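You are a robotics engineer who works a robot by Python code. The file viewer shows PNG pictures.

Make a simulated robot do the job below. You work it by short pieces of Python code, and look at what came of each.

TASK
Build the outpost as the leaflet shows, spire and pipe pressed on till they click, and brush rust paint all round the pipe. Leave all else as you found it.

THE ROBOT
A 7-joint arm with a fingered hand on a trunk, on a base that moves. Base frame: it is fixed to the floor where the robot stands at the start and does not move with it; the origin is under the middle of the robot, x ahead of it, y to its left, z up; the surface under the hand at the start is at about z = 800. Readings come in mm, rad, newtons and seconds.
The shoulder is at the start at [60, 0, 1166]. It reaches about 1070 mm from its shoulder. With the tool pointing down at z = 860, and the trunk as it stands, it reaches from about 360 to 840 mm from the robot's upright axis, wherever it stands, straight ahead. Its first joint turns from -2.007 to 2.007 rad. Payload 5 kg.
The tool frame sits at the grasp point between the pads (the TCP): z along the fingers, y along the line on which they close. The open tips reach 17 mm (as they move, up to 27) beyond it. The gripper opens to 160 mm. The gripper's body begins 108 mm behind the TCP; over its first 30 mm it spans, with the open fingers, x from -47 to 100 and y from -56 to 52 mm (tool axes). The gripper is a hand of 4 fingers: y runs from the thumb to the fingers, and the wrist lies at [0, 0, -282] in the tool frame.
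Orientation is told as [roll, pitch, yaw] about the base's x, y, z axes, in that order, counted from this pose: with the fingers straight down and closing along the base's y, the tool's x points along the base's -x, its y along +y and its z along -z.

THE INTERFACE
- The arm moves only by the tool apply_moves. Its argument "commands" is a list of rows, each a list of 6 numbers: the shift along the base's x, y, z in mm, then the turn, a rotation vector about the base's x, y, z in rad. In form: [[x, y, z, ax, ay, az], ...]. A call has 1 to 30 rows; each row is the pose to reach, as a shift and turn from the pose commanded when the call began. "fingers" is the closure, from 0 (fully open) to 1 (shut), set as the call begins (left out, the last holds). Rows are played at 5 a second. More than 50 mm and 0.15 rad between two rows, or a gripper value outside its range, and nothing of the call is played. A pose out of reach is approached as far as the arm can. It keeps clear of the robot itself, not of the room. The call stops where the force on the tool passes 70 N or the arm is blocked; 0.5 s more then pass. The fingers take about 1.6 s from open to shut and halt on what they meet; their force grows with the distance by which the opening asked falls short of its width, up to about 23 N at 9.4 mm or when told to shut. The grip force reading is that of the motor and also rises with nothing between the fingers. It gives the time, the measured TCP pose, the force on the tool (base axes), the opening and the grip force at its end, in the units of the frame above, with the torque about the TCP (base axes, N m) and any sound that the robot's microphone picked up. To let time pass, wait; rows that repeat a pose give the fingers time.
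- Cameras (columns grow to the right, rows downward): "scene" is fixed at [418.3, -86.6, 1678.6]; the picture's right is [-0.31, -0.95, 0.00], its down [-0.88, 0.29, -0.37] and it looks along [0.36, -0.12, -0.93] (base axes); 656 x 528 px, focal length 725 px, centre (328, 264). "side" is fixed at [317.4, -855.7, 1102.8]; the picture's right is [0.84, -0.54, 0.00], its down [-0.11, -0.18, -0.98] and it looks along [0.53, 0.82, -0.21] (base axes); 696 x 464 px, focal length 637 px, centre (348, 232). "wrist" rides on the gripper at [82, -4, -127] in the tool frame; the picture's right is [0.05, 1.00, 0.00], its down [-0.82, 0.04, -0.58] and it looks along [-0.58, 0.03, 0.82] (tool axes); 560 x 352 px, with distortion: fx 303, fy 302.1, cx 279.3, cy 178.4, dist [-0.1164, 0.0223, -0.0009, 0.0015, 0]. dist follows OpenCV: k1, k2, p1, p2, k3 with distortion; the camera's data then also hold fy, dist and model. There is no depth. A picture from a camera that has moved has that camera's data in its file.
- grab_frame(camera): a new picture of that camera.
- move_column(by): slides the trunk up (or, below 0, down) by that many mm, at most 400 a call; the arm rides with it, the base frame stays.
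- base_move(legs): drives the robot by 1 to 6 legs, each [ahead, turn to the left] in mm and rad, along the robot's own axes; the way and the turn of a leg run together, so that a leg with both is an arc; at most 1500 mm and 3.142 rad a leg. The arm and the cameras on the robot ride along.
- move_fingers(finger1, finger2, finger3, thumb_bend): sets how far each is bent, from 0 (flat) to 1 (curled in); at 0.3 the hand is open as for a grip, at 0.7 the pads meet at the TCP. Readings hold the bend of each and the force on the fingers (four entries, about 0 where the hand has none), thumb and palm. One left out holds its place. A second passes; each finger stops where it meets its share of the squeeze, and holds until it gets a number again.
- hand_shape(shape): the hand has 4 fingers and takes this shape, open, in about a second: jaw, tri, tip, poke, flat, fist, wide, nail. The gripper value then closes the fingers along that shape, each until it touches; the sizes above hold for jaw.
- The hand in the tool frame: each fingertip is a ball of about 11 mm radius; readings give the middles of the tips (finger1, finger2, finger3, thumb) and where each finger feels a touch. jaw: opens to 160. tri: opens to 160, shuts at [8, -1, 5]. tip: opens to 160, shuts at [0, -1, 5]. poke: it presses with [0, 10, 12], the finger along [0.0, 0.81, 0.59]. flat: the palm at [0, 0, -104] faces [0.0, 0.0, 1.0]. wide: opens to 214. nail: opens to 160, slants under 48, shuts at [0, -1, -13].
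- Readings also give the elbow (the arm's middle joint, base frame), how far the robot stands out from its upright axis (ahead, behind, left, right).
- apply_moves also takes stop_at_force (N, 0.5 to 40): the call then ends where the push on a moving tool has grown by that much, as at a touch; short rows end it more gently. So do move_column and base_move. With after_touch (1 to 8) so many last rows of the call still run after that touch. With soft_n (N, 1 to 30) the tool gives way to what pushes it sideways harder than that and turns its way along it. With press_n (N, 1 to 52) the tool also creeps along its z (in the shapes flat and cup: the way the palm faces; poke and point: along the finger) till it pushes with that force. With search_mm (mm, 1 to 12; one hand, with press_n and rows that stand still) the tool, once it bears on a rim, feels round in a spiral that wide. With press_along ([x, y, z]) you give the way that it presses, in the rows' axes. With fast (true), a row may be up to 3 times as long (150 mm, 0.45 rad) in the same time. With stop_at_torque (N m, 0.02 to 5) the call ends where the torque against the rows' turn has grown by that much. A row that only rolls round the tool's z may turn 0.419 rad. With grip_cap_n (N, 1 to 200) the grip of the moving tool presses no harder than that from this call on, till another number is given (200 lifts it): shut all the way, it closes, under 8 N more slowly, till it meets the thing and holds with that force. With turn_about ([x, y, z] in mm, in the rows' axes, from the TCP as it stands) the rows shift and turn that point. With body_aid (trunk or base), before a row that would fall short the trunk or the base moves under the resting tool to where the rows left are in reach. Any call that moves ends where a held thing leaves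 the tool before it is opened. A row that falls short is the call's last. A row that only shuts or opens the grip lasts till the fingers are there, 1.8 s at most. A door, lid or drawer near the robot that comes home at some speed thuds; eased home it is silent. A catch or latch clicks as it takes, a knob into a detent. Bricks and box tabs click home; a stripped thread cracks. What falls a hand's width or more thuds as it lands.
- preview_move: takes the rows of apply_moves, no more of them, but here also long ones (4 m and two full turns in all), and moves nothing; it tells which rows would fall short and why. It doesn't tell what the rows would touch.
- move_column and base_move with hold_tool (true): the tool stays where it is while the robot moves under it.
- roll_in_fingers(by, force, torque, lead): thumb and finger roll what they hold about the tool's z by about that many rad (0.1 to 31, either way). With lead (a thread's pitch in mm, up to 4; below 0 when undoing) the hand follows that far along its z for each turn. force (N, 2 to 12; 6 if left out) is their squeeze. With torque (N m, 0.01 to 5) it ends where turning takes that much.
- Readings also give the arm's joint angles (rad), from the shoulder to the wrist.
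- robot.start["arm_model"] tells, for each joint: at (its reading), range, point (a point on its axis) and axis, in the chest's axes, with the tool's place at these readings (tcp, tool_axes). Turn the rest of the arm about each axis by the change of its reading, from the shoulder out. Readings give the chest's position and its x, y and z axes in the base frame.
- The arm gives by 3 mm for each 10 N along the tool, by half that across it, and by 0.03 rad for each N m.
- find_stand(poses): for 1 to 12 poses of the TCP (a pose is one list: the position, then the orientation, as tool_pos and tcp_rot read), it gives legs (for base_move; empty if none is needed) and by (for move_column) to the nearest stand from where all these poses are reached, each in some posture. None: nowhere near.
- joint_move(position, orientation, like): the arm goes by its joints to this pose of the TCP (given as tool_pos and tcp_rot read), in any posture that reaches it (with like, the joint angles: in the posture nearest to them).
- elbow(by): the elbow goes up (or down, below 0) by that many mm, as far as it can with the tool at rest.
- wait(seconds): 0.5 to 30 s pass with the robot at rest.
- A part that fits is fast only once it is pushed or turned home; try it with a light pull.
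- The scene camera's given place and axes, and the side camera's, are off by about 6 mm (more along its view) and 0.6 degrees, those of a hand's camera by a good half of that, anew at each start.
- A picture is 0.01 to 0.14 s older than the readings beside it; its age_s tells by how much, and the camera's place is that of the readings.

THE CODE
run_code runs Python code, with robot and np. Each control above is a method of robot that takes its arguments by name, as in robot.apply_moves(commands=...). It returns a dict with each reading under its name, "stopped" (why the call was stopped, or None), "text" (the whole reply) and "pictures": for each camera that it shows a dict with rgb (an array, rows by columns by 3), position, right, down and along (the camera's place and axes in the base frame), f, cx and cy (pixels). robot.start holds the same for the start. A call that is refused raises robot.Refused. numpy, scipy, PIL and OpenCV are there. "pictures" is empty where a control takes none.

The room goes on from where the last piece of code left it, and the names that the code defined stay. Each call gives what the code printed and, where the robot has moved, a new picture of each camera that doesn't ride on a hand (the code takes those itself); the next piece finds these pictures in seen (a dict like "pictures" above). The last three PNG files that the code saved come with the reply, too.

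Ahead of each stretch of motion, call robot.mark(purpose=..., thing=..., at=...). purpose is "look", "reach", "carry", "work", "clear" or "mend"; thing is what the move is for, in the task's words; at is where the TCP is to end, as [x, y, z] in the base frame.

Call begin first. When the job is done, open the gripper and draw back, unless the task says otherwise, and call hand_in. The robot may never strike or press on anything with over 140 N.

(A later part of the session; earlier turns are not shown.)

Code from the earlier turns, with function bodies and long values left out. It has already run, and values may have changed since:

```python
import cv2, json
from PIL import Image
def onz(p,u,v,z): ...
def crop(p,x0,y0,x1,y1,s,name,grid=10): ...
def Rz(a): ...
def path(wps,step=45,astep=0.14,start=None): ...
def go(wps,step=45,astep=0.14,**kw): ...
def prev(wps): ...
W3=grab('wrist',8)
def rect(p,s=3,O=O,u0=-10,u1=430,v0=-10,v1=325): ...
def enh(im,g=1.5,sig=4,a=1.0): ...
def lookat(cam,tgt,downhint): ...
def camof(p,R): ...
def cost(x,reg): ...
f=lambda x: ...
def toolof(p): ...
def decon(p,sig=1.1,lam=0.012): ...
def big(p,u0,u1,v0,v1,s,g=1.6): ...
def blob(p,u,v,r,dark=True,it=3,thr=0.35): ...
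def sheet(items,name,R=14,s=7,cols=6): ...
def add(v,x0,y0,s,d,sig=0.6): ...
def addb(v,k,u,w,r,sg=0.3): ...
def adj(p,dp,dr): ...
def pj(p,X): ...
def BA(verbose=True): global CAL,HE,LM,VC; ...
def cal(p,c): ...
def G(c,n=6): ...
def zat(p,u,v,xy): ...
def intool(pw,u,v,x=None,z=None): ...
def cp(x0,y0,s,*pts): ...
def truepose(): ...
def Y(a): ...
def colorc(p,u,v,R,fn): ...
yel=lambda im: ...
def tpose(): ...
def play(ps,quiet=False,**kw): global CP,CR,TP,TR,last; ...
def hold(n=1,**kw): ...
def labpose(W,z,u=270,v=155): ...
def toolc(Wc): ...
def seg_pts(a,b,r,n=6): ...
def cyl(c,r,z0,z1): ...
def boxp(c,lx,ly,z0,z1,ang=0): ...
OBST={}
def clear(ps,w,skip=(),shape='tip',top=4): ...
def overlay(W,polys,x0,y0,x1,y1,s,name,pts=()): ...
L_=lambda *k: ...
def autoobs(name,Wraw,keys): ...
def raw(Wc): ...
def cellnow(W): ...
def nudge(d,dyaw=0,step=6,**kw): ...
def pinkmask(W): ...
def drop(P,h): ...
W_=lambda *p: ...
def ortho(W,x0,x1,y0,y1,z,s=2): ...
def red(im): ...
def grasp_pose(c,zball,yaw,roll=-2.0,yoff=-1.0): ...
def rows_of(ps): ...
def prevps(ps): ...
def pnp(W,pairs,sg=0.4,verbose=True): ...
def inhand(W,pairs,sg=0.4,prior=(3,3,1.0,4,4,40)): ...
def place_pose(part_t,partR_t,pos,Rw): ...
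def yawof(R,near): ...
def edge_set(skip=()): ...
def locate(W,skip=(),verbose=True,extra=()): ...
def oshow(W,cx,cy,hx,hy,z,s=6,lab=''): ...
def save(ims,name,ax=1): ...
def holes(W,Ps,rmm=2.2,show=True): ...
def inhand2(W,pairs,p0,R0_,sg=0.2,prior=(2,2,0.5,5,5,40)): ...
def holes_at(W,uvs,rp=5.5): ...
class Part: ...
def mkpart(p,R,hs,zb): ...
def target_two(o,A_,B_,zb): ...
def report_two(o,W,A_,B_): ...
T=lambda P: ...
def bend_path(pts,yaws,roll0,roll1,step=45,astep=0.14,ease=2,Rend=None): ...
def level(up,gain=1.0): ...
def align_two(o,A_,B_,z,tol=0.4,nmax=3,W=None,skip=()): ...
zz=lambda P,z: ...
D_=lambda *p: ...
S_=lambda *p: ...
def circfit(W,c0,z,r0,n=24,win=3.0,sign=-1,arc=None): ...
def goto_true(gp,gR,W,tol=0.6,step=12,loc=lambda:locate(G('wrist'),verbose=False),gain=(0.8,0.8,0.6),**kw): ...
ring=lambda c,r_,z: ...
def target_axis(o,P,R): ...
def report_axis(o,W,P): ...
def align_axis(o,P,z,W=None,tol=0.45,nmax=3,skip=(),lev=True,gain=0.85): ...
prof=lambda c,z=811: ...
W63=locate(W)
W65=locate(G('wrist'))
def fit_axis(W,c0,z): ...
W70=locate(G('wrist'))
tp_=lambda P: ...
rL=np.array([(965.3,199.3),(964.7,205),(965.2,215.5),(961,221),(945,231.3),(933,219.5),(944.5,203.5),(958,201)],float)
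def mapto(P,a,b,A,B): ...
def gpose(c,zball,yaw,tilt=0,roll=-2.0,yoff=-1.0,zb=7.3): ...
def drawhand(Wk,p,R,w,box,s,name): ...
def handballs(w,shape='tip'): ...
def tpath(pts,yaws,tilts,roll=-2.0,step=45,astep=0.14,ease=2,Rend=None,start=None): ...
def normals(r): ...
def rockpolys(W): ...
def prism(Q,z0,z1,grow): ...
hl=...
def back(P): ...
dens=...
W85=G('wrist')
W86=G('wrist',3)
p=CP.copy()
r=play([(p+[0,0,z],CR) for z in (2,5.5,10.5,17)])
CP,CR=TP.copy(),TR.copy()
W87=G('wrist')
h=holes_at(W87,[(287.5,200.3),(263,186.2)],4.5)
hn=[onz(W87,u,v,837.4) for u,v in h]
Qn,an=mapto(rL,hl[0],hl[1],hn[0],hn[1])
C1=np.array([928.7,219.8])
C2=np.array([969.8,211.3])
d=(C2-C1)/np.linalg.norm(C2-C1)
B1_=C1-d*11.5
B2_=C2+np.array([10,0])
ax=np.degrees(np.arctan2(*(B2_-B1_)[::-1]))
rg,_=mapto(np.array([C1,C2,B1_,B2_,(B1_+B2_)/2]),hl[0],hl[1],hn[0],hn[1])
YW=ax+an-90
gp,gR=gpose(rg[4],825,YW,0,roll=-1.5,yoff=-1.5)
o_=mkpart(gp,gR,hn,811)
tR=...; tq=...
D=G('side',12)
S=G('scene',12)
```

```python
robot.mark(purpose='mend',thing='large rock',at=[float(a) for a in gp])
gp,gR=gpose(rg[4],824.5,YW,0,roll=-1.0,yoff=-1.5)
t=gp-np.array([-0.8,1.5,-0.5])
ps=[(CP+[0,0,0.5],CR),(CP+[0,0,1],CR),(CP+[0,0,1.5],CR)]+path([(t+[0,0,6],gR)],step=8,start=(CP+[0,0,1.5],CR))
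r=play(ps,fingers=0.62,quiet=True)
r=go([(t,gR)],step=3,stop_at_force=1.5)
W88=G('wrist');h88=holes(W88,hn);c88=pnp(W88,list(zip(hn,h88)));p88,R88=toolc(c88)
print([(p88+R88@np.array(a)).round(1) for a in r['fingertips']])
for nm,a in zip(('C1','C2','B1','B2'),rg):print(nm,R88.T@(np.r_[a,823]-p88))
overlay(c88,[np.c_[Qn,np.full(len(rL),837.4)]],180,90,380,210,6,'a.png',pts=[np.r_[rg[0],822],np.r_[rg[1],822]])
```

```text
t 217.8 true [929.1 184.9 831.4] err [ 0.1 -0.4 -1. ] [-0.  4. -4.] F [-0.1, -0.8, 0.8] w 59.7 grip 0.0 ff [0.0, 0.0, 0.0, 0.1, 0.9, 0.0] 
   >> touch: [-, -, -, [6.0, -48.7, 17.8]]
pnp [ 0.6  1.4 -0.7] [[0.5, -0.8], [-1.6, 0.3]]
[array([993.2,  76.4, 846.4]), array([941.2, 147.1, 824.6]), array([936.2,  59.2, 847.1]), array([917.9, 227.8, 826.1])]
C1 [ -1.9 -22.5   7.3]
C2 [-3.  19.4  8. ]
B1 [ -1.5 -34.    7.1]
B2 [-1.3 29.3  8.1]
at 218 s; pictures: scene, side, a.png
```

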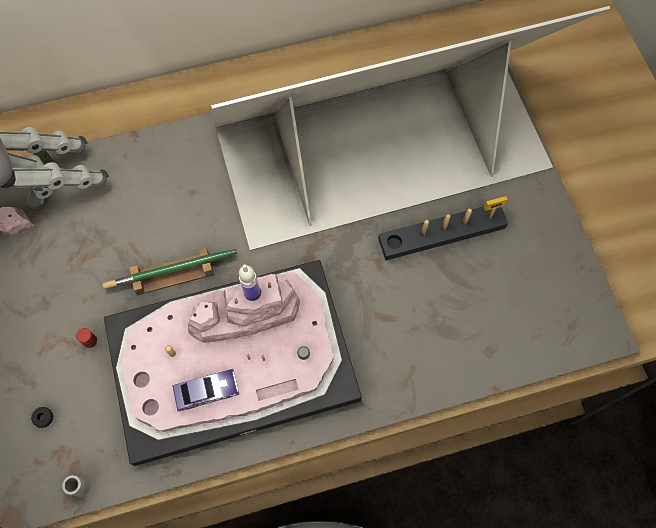

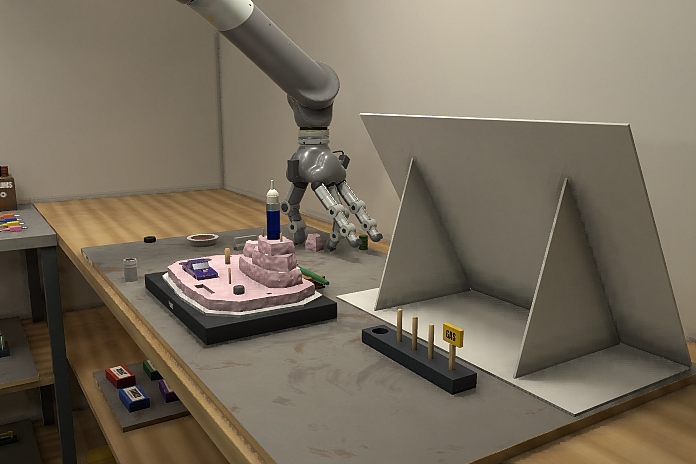

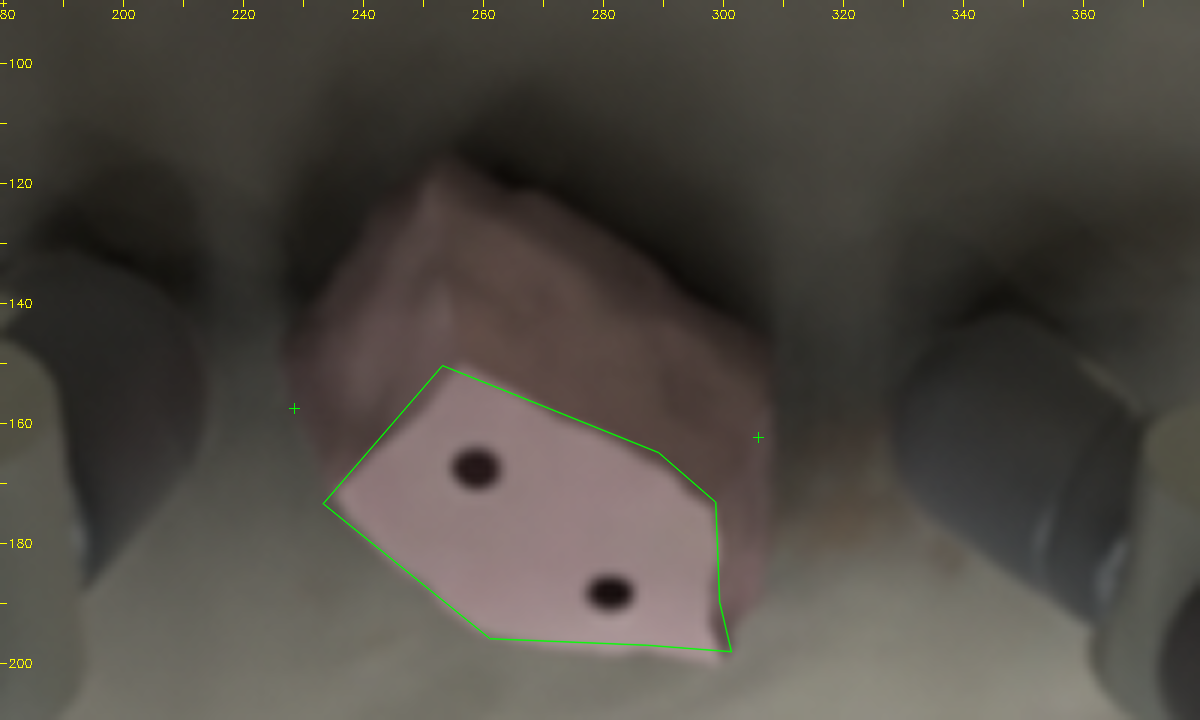

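```python
def rock_now(W,h):
    hn=[onz(W,u,v,837.4) for u,v in h];Qn,an=mapto(rL,hl[0],hl[1],hn[0],hn[1]);rg,_=mapto(np.array([C1,C2,B1_,B2_,(B1_+B2_)/2]),hl[0],hl[1],hn[0],hn[1])
    p,R=toolc(W);print('an',round(an,1),'len',round(np.linalg.norm(hn[0]-hn[1]),2),[(nm,(R.T@(np.r_[a,823]-p)).round(1).tolist()) for nm,a in zip(('C1','C2','B1','B2'),rg)])
    return hn,Qn,an,rg
hn,Qn,an,rg=rock_now(W88,h88)
overlay(W88,[np.c_[Qn,np.full(len(rL),837.4)]],180,90,380,210,6,'a.png',pts=[np.r_[rg[0],822],np.r_[rg[1],822]])
for z in (828,824,822,820,817):
    # the corner ridge from W88 and W7/W8
    b=np.array([onz(W88,u,v,z) for u,v in cp(180,90,6,(335,497),(318,460),(305,425),(293,395),(285,360),(288,335))])[:,:2];b=mapto(b,hn[0],hn[1],hl[0],hl[1])[0]
    a=np.array([onz(VC['W8'],*pj(VC['W8'],[x,y,815])[0],z) for x,y in [(938,194.5),(933,206),(929,214),(927,219.5)]])[:,:2]
    A,B=dens(a),dens(b);d=np.linalg.norm(A[:,None]-B[None],axis=2);i,j=np.unravel_index(d.argmin(),d.shape);print(z,A[i].round(1),d.min().round(2))
```

```text
an -67.6 len 17.05 [('C1', [-0.9, -22.1, 8.0]), ('C2', [-5.1, 19.7, 8.7]), ('B1', [0.3, -33.5, 7.8]), ('B2', [-4.1, 29.6, 8.9])]
828 [929.9 220.6] 0.02
824 [928.6 220.7] 0.01
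822 [928.1 220.4] 0.03
820 [927.6 220.6] 0.02
817 [926.9 220.8] 0.01
at 218 s; pictures: a.png
```

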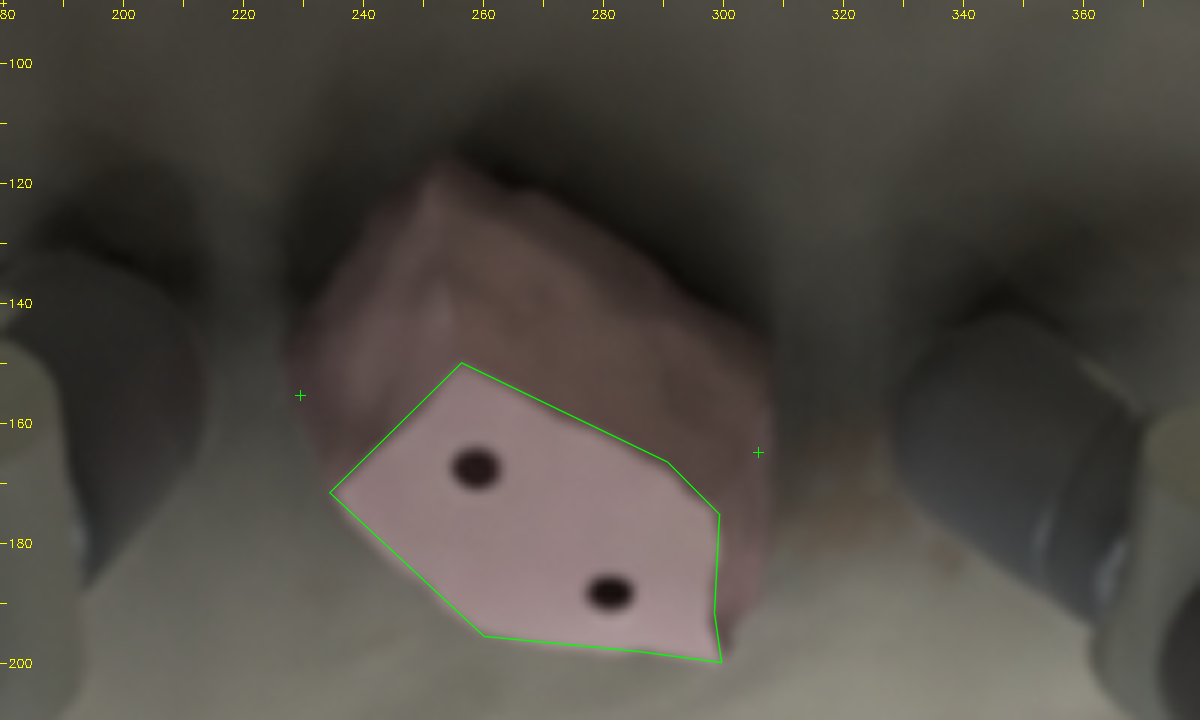

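```python
C1=np.array([928.2,220.4]);d=(C2-C1)/np.linalg.norm(C2-C1);B1_=C1-d*11.5
hn,Qn,an,rg=rock_now(W88,h88)
p,R=toolc(W88);dx=R[:,0]*(-1.9)
r=go([(CP+dx+[0,0,0.5],Rz(-4.3)@CR)],step=6,quiet=True)
W89=G('wrist');h89=holes(W89,hn);hn,Qn,an,rg=rock_now(W89,h89)
p,R=toolc(W89);xb=[(R.T@(np.r_[a,823]-p))[0] for a in rg[2:4]]
if abs(xb[0])<1.3 and abs(xb[1])<2:
    r=hold(1,fingers=1.0,grip_cap_n=6);normals(r);print(r['fingertips'])
    W90=G('wrist',3);h90=holes_at(W90,h89,5.5);rock_now(W90,h90)
    save([crop(W89,190,100,350,210,5,'a.png'),crop(W90,190,100,350,210,5,'a.png')],'a.png')
```

```text
an -67.6 len 17.05 [('C1', [-0.4, -22.6, 8.0]), ('C2', [-5.1, 19.7, 8.7]), ('B1', [0.9, -34.1, 7.8]), ('B2', [-4.1, 29.6, 8.9])]
an -67.5 len 17.11 [('C1', [-0.6, -22.0, 8.5]), ('C2', [-2.3, 20.6, 9.3]), ('B1', [-0.1, -33.5, 8.3]), ('B2', [-0.5, 30.4, 9.4])]
t 219.7 true [927.4 185.1 832.3] err [ 0.2  0.3 -0.5] [ 2. -5.  3.] F [0.1, -0.3, 0.9] w 39.7 grip 6.3 ff [0.1, 4.0, 0.0, 0.0, 5.4, 0.1] 
   >> mean force: [-0.28, 0.3, 1.18]
   >> touch: [-, [-0.6, 19.8, 9.5], -, [-0.2, -29.5, 10.9]]
n [-0.2  0.9 -0.4] len 8.3 az 104 el -24
n [ 0.1 -0.7 -0.7] len 8.9 az -84 el -47
[[30.1, 119.6, -11.3], [-0.4, 27.4, 6.2], [-30.4, 119.4, -10.9], [0.5, -35.4, 4.3]]
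an -68.5 len 17.19 [('C1', [-0.7, -22.7, 8.9]), ('C2', [-3.3, 19.8, 9.6]), ('B1', [-0.1, -34.2, 8.8]), ('B2', [-1.7, 29.7, 9.8])]
at 220 s; pictures: scene, side, a.png
```

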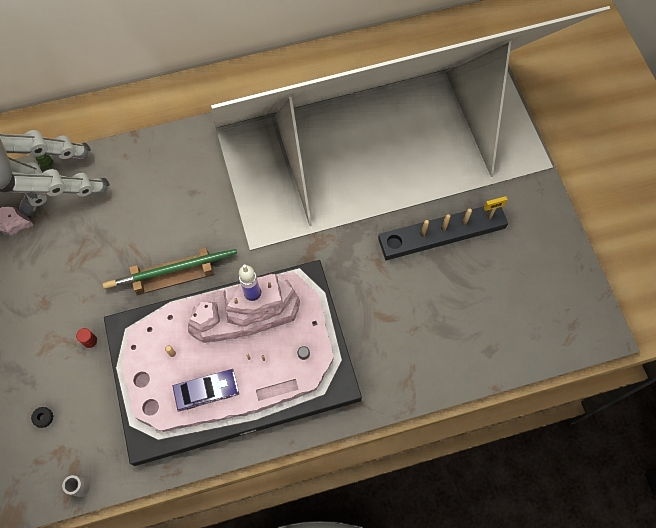

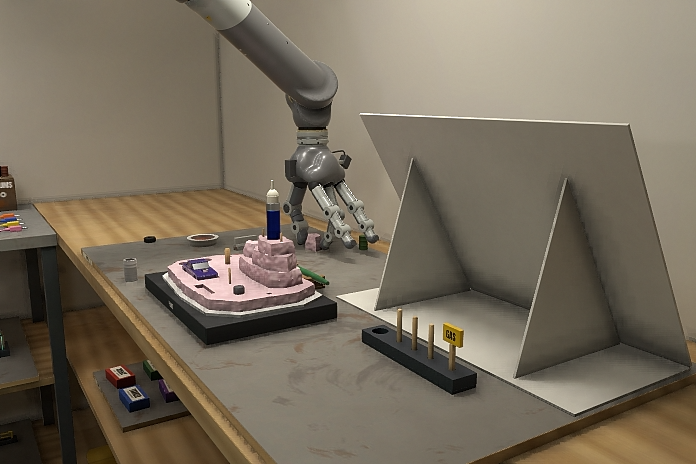

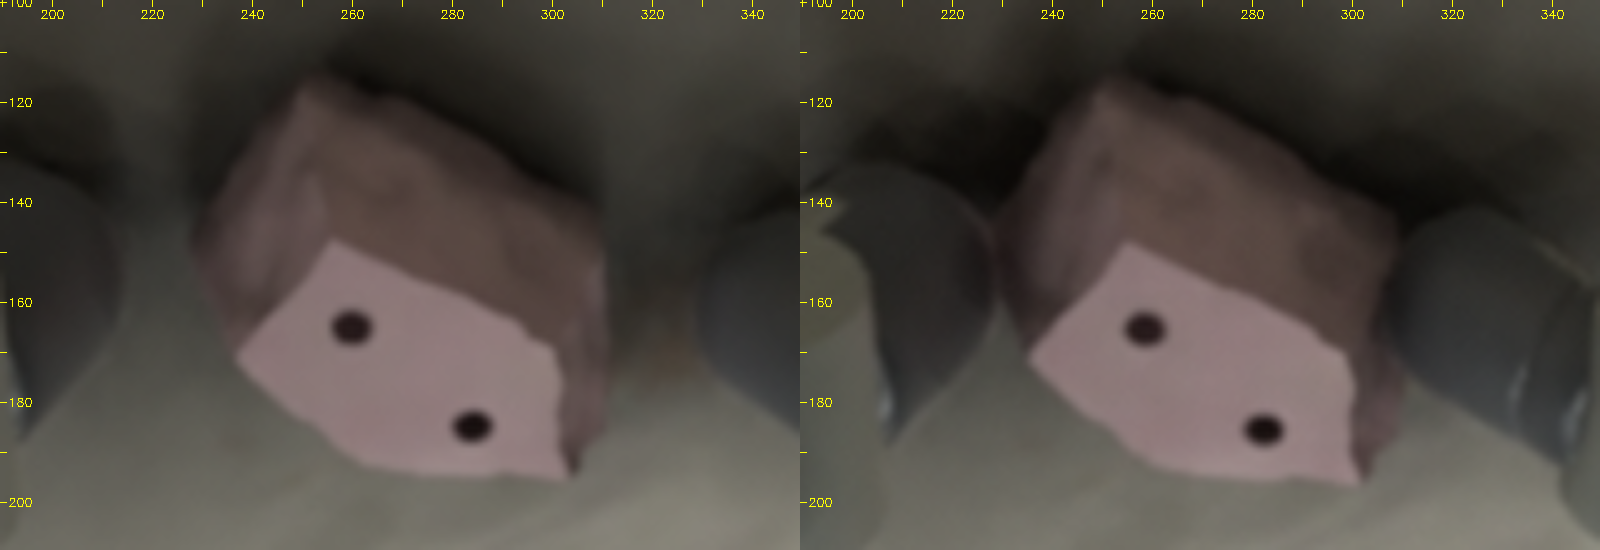

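```python
robot.mark(purpose='carry',thing='large rock',at=[641,-75,882])
p=CP.copy()
r=play([(p+[0,0,z],CR) for z in (1.5,4,8,13)]);normals(r);print(r['fingertips'])
W91=G('wrist');h91=holes_at(W91,h90,5.5);print(h90,h91)
save([crop(W90,190,100,350,210,5,'a.png'),crop(W91,190,100,350,210,5,'a.png')],'a.png')
```

```text
t 220.8 true [927.3 184.5 844.1] err [ 0.1 -0.3 -1.8] [ 1. -5.  3.] F [0.8, 0.1, -0.7] w 39.9 grip 5.2 ff [0.0, 4.1, 0.0, 0.1, 4.0, 0.0] 
   >> touch: [-, [-0.7, 20.4, 8.6], -, [0.0, -25.4, 8.9]]
n [-0.2  0.9 -0.3] len 7.4 az 105 el -20
n [ 0.2 -0.9 -0.4] len 11.0 az -80 el -24
[[29.8, 101.3, -0.1], [-0.4, 27.4, 6.2], [-29.9, 102.3, 1.0], [0.5, -35.4, 4.3]]
[(282.3053439018154, 185.509486064945), (258.5501717497658, 165.42229624232328)] [(282.6959582790092, 185.5383311603651), (258.83240134630176, 165.41989770227656)]
at 221 s; pictures: scene, side, a.png
```

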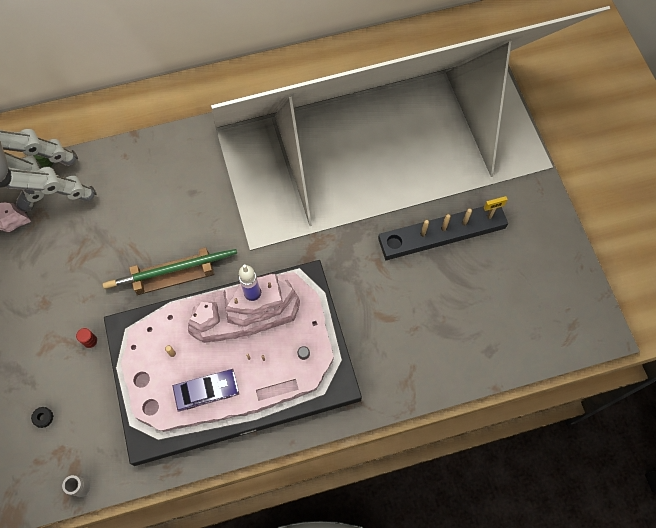

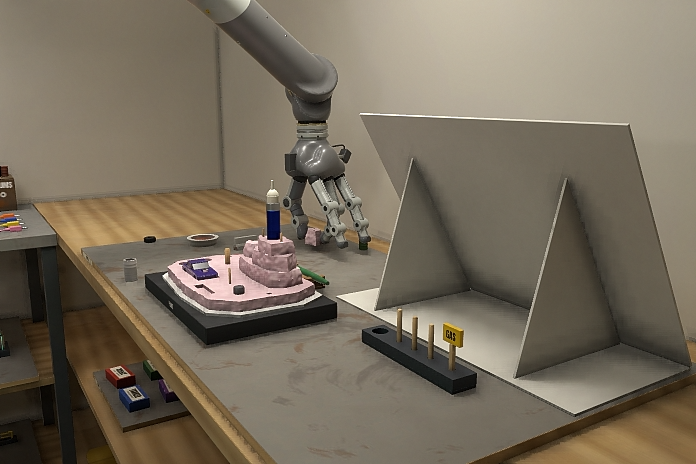

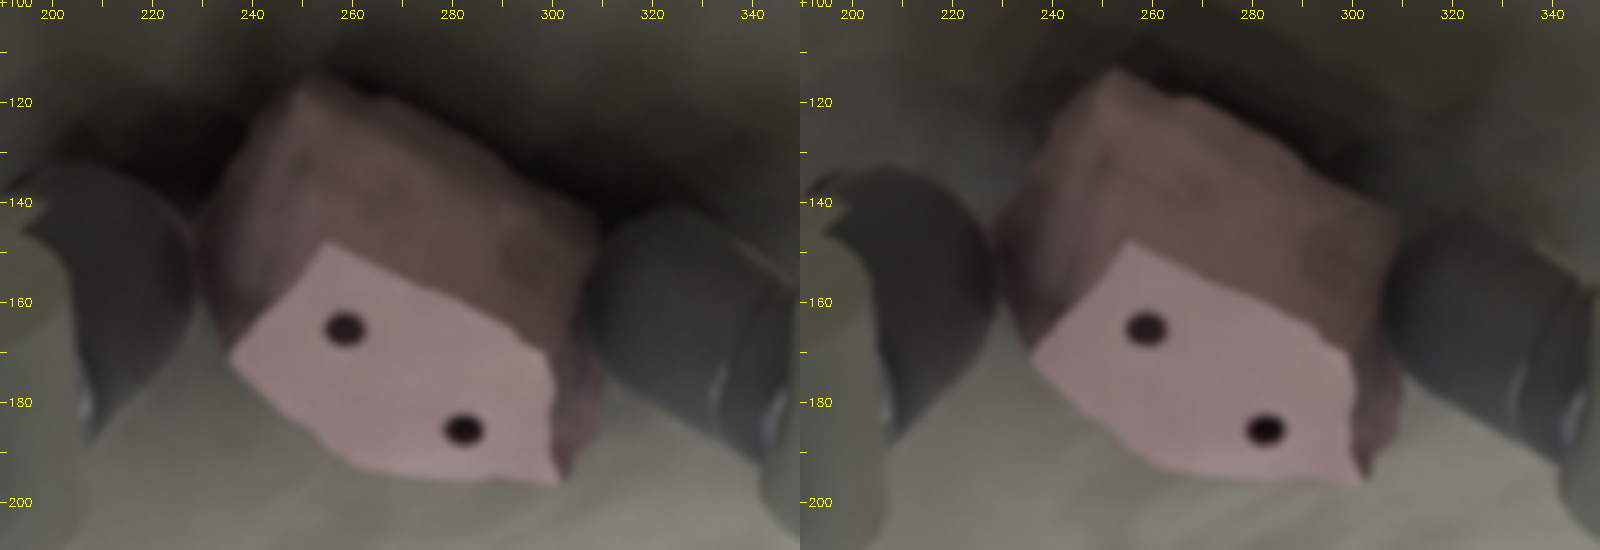

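```python
hh=[onz(W90,u,v,837.4) for u,v in h91];pL,RL=toolc(W90);oL=mkpart(pL,RL,hh,811)
QL,_=mapto(rL,hl[0],hl[1],hh[0],hh[1])
PLb,PRb=LM['PLb'],LM['PRb']
tp,tR=target_two(oL,PLb,PRb,876);y1=yawof(tR,20);y0=yawof(CR,-167);print(tp,y0,y1)
ps=tpath([[905,180,895],[780,130,935],[660,20,940],[638,-60,925],tp],[y0,y0+12,-85,-5,y1,y1],[0]*6,roll=-1,step=32,astep=0.13,Rend=tR)
print(len(ps));clear(ps[2:],40,skip=('rockL',),top=6);ok=prevps(ps)
if ok:
    r=play(ps);normals(r)
    W92=locate(G('wrist'));report_two(oL,W92,PLb,PRb);print(holes_at(W92,h91,5.5))
    Image.fromarray(cv2.resize(W92['rgb'],None,fx=2,fy=2,interpolation=cv2.INTER_CUBIC)).save('w.png')
    def rockpolysL(W):
        p,R=toolc(W);T=lambda P:p+(R@(RL.T@(P-pL).T)).T
        return [T(np.c_[QL,np.full(len(QL),837.4)]),T(np.c_[QL,np.full(len(QL),811.)]),T(np.array([hh[0],hh[0]-[0,0,26.4]])),T(np.array([hh[1],hh[1]-[0,0,26.4]]))]
    D=G('side',12);overlay(D,rockpolysL(W92),200,225,265,295,12,'d.png',pts=L_('PLb','PRb','PLt','PRt'))
```

```text
[639.9 -74.8 897.3] -167.60949686343235 21.321115266728654
29
clearance [('slab2', 13.3), ('slab3', 14.3), ('car', 14.4), ('slab1', 16.5), ('tower', 20.9), ('pkR', 21.6)]
every row is in reach
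t 227.1 true [638.4 -75.9 897. ] err [-1.5 -1.1 -0.4] [ 2.  0. -3.] F [-0.1, -0.6, -0.2] w 39.9 grip 4.6 ff [0.1, 3.9, 0.0, 0.1, 3.8, 0.0] 
   >> touch: [-, [-0.7, 19.7, 9.5], -, [0.5, -24.2, 8.9]]
n [ 0.4 -0.8 -0.4] len 8.4 az -67 el -24
n [-0.3  0.9 -0.4] len 12.1 az 111 el -21
locate [ 0.4  0.  -0.8] [ 0.3 -0.6 -0. ] [('H2', -0.3, -0.0), ('H3', 0.4, -0.1), ('Q', -0.1, 0.1)] {'B2': (12, -0.2), 'bB': (9, 0.1), 'bF': (9, 0.1), 'bL': (3, -0.2), 'bR': (3, 0.0)}
bottom z 874.9 874.9 off [1.1 1.2] [1.2 1.2] dyaw 0.18 tilt [ 0. -1.]
[(282.6859922178988, 185.46089494163425), (259.0369806774772, 165.29522722589442)]
at 227 s; pictures: scene, side, w.png, d.png
```

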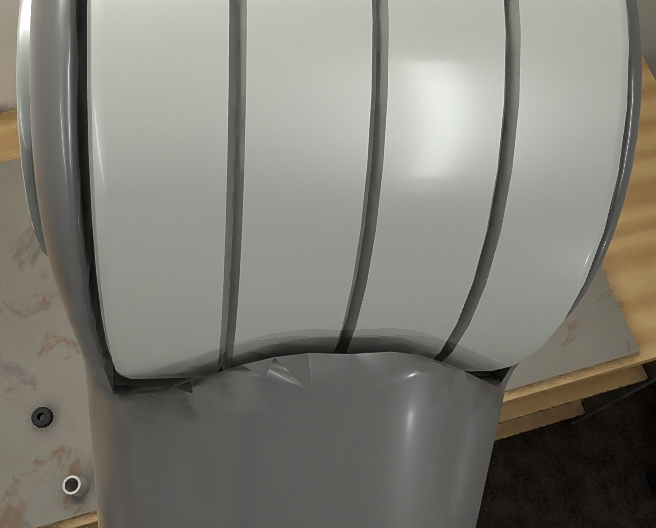

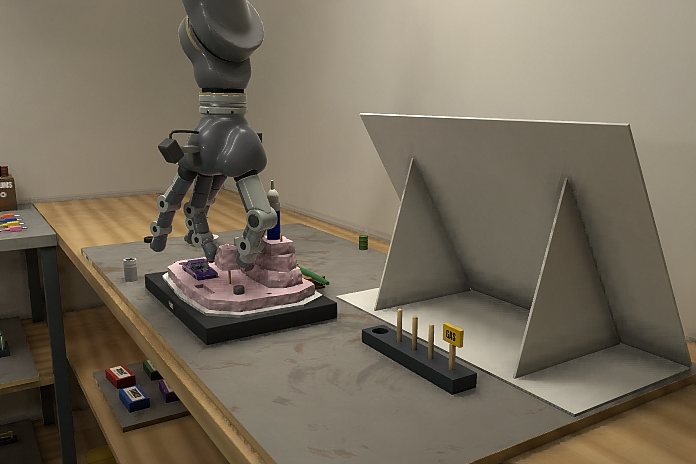

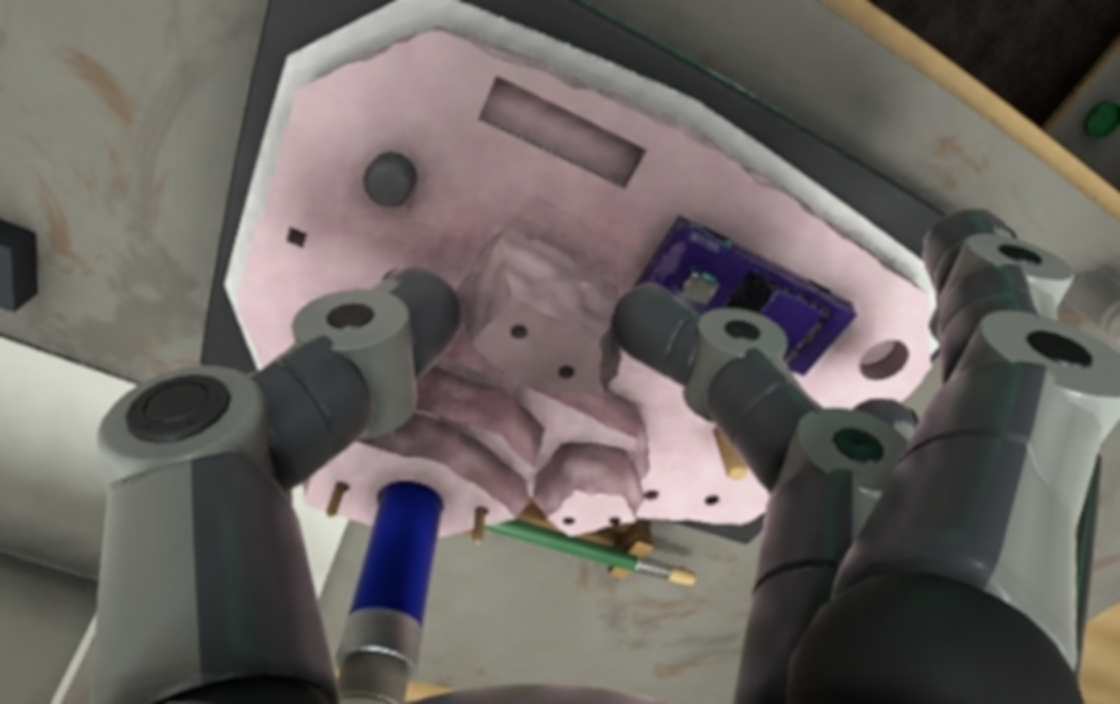

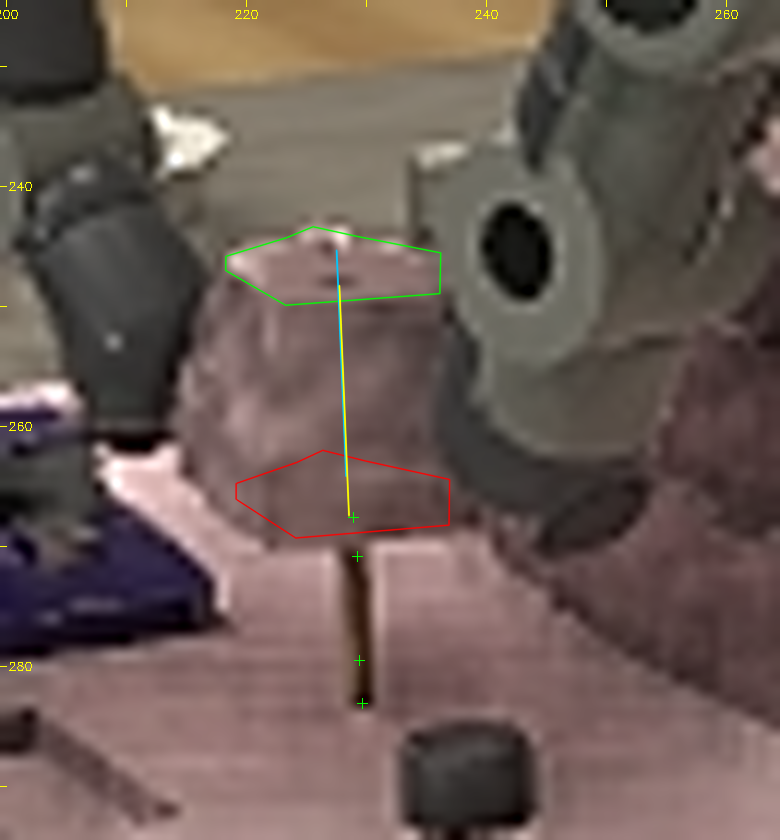

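```python
print(last['elbow'])
r=go([(CP+[0.9,0.9,-3.6],CR)],step=6,quiet=True)
W93=locate(G('wrist'));e,da,zb,up=report_two(oL,W93,PLb,PRb)
if np.linalg.norm(e)<1.0:
    p=CP+np.array([*(0.6*e),0]);dz=zb-859.8
    r=play([(p+[0,0,-z],CR) for z in list(np.linspace(1.5,dz,6))],stop_at_force=1.5);normals(r)
    W94=locate(G('wrist'));report_two(oL,W94,PLb,PRb);print(holes_at(W94,h91,5.5))
    crop(W94,190,90,380,210,6,'a.png')
    D=G('side',12);overlay(D,rockpolysL(W94),200,225,265,295,12,'d.png',pts=L_('PLb','PRb','PLt','PRt'))
```

```text
[500.7, -111.2, 1543.6]
locate [ 0.9  0.2 -0.6] [ 0.  -0.5 -0.5] [('H2', -0.1, -0.0), ('Q', -0.1, 0.2)] {'B2': (12, -0.2), 'bB': (9, 0.2), 'bF': (9, 0.1), 'bL': (3, -0.1), 'bR': (3, 0.1)}
bottom z 871.4 871.4 off [-0.6  0.2] [-0.5  0.2] dyaw 0.2 tilt [ 0. -0.]
t 229.1 true [639.1 -73.8 881.8] err [-1.4 -0.  -0.3] [ 1. -1. -4.] F [-1.1, -0.1, 1.0] w 39.9 grip 4.9 ff [0.0, 3.9, 0.0, 0.0, 3.9, 0.0] 
   >> touch: [-, [-1.1, 20.5, 9.7], -, [-0.8, -24.8, 8.8]]
n [ 0.4 -0.8 -0.5] len 7.8 az -63 el -28
n [-0.2  0.9 -0.4] len 11.6 az 104 el -22
locate [ 1.7 -0.9 -0.7] [ 0.3 -1.  -0.7] [('H2', -0.1, -0.1), ('Q', -0.1, 0.1)] {'B2': (11, -0.2), 'bB': (9, 0.2), 'bF': (9, 0.1), 'bL': (3, -0.2), 'bR': (3, 0.1)}
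bottom z 859.8 859.8 off [-1.  0.] [-0.9  0.1] dyaw 0.23 tilt [-1. -0.]
[(282.7857703741096, 185.48838970217056), (259.0911293497683, 165.31726177857192)]
at 229 s; pictures: scene, side, a.png, d.png
```

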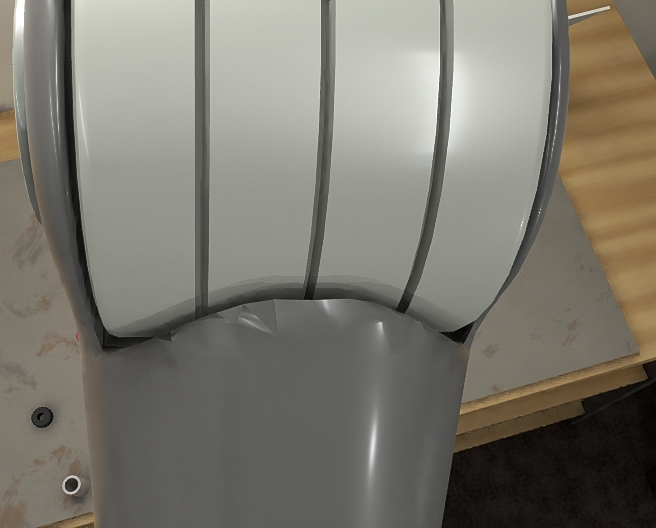

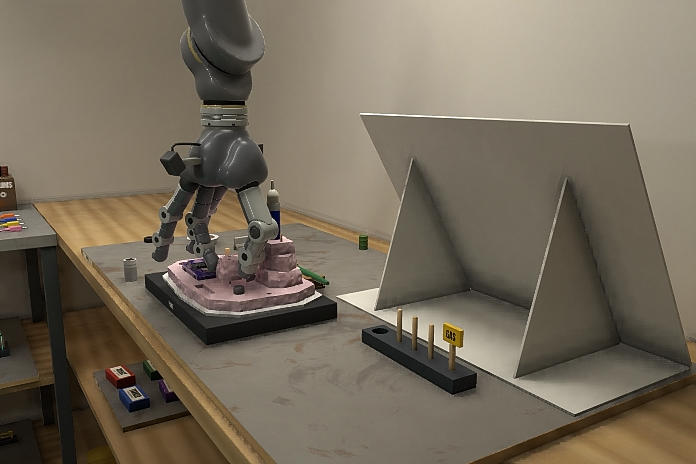

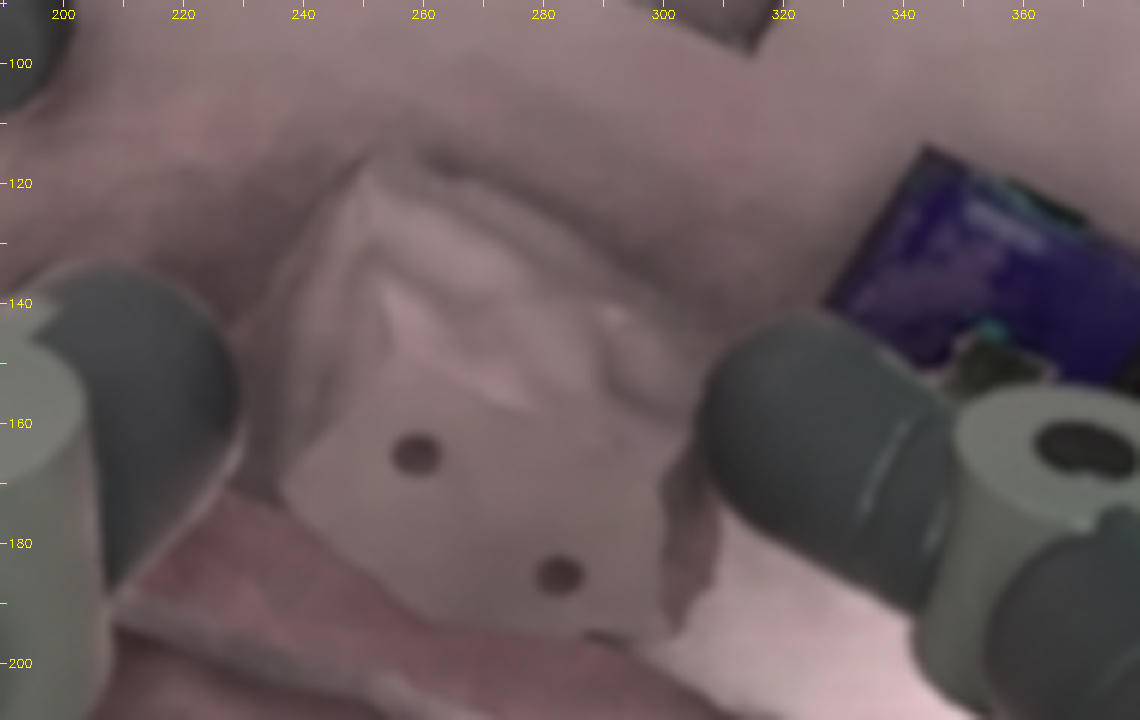

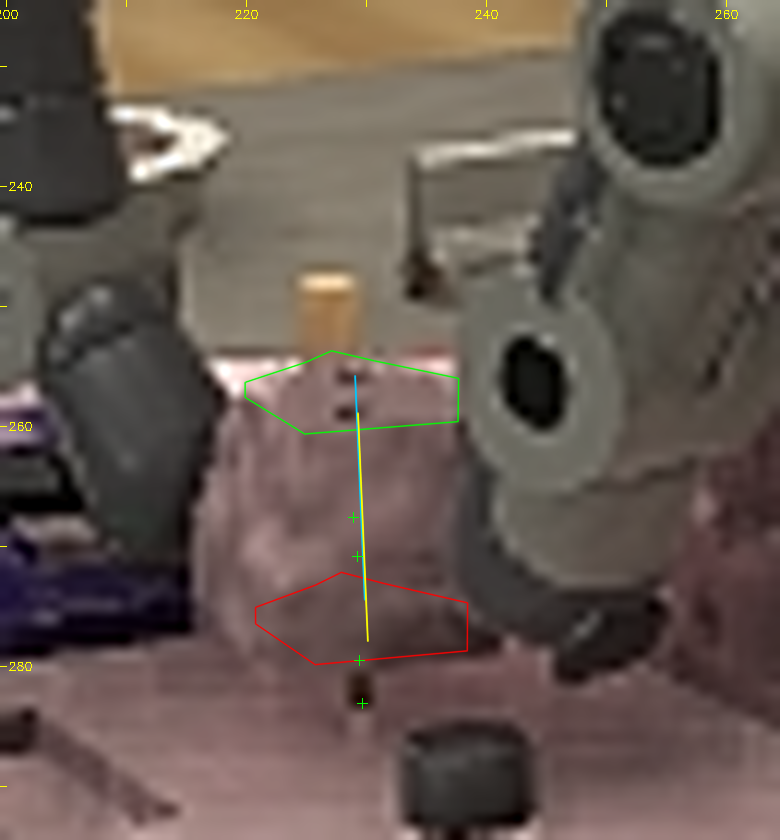

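```python
robot.mark(purpose='clear',thing='large rock',at=[636,-70,925])
r=hold(1,fingers=0.68)
W95=locate(G('wrist'));P_=[PLb+[0,0,26.4],PRb+[0,0,26.4]];h=holes(W95,P_);print([onz(W95,u,v,879.1) for u,v in h],P_)
overlay(W95,[],190,90,380,210,6,'a.png',pts=P_)
D=G('side',12);overlay(D,[],200,235,265,295,12,'d.png',pts=P_+[PLb,PRb])
```

```text
t 230.4 true [639.  -73.7 882. ] err [-1.5  0.1 -0.1] [ 1. -1. -4.] F [-0.6, -0.4, -0.7] w 51.1 grip 0.1 ff [0.0, 0.0, 0.1, 0.0, 0.0, 0.1] 
   >> mean force: [-0.04, -0.05, 0.08]
locate [ 1.6 -1.  -0.7] [ 0.3 -1.1 -0.7] [('H2', -0.1, -0.1), ('Q', -0.1, 0.1)] {'B2': (12, -0.1), 'bB': (9, 0.2), 'bF': (9, 0.1), 'bL': (3, -0.3), 'bR': (3, 0.1)}
[array([645.5, -65. , 879.1]), array([638.8, -80.6, 879.1])] [array([645.7, -65. , 879.1]), array([639.4, -80.9, 879.1])]
at 230 s; pictures: scene, side, a.png, d.png
```

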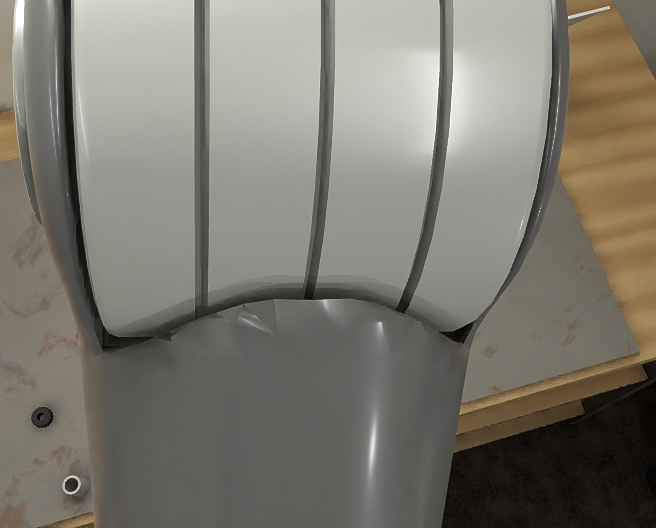

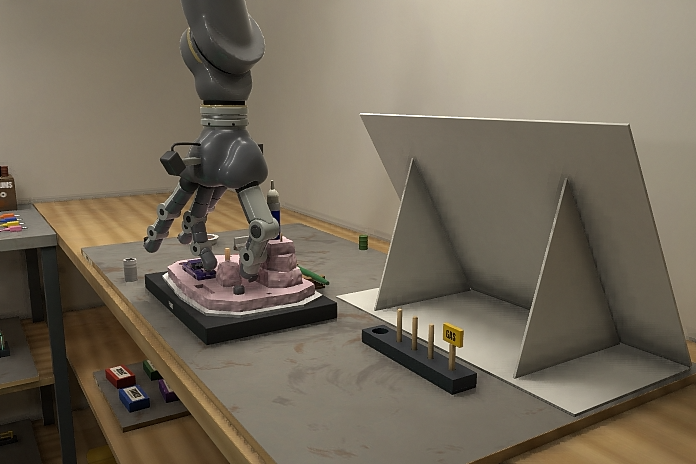

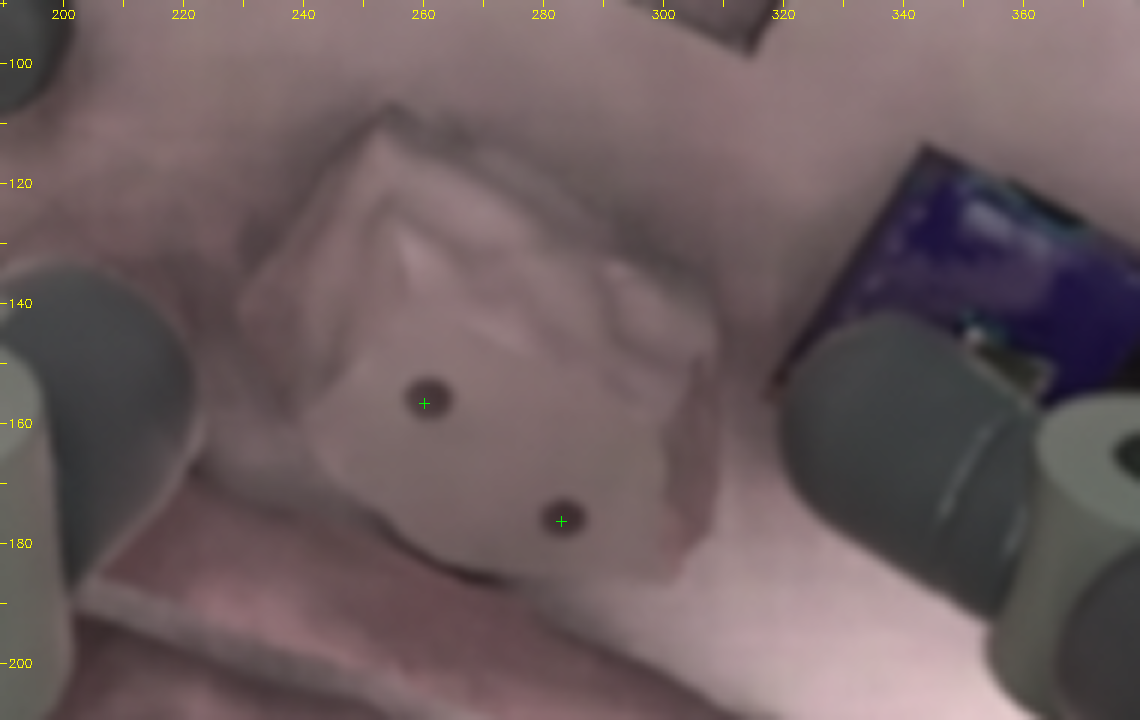

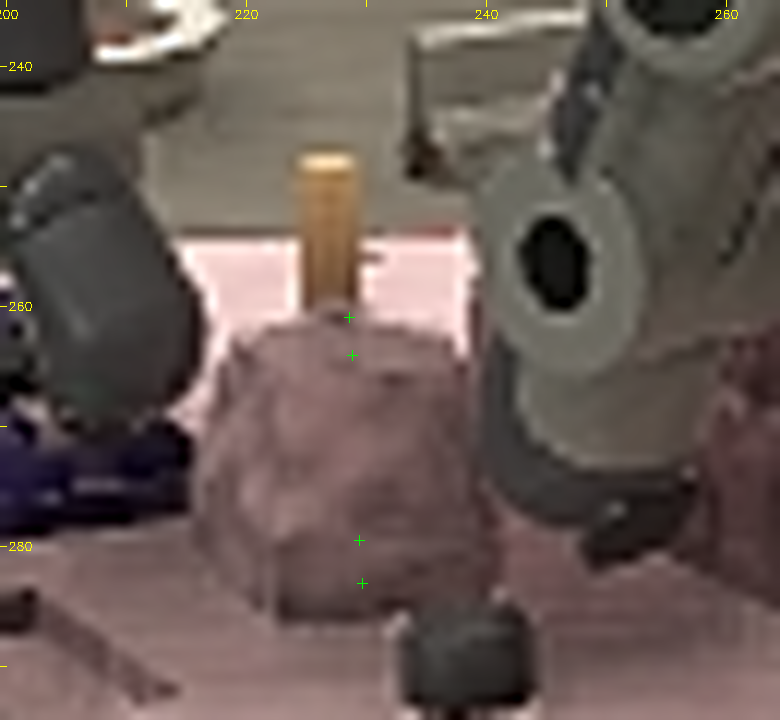

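```python
Qd,_=mapto(rL,hl[0],hl[1],PLb,PRb);OBST['rockL']=prism(Qd,852.7,879.1,6);OBST.pop('pkL');OBST.pop('pkR')
D=G('side',16)
ims=[crop(D,115,250,145,288,14,'a.png')]
for w in (W63,W65,W70):
    u,v=pj(w,[570.5,157.4,830])[0];u=int(u);v=int(v);ims.append(crop(w,u-25,v-30,u+25,v+30,8,'a.png'))
save(ims,'a.png')
save([big(W3,240,340,120,220,7),big(W3,330,430,120,220,7)],'b.png')
print(circfit(W95,LM['stub'],861.4,7,win=1.5))
for yw in (45,35,25,15,0,-290,-270):
    gp,gR=gpose(LM['stub'],852.7+26,yw,0,roll=-1.5);print(yw,end=' ');clear([(gp,gR)],28,skip=('stub',),top=5)
for yw in (40,30):
    gp,gR=gpose(LM['stub'],852.7+26,yw,0,roll=-1.5);prevps([(gp+[0,0,40],gR),(gp,gR)])
print([l for l in last['text'].split('\n') if 'allow' in l])
```

```text
(array([ 631.3, -126.5,  861.4]), 7.16, 0.15, 17)
45 clearance [('slab1', 13.9), ('rockL', 14.9), ('foam', 15.8), ('slab2', 18.2), ('car', 19.9)]
35 clearance [('rockL', 10.9), ('car', 11.5), ('foam', 16.0), ('slab1', 18.2), ('cell', 19.3)]
25 clearance [('rockL', 7.1), ('car', 7.2), ('foam', 15.9), ('cell', 15.9), ('tower', 21.9)]
15 clearance [('rockL', 3.3), ('car', 6.4), ('foam', 15.9), ('cell', 15.9), ('tower', 24.4)]
0 clearance [('rockL', 0.3), ('slab1', 2.8), ('slab3', 11.4), ('car', 12.5), ('rockS', 13.4)]
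-290 clearance [('slab1', 5.8), ('slab2', 8.2), ('slab3', 9.7), ('foam', 15.9), ('skR', 24.9)]
-270 clearance [('slab3', -1.7), ('slab1', 4.3), ('slab2', 4.8), ('skR', 8.4), ('tower', 11.6)]
every row is in reach
every row is in reach
["joints allow a turn about the tool's z of: [6.283, -1.745]"]
at 230 s; pictures: scene, side, a.png, b.png
```

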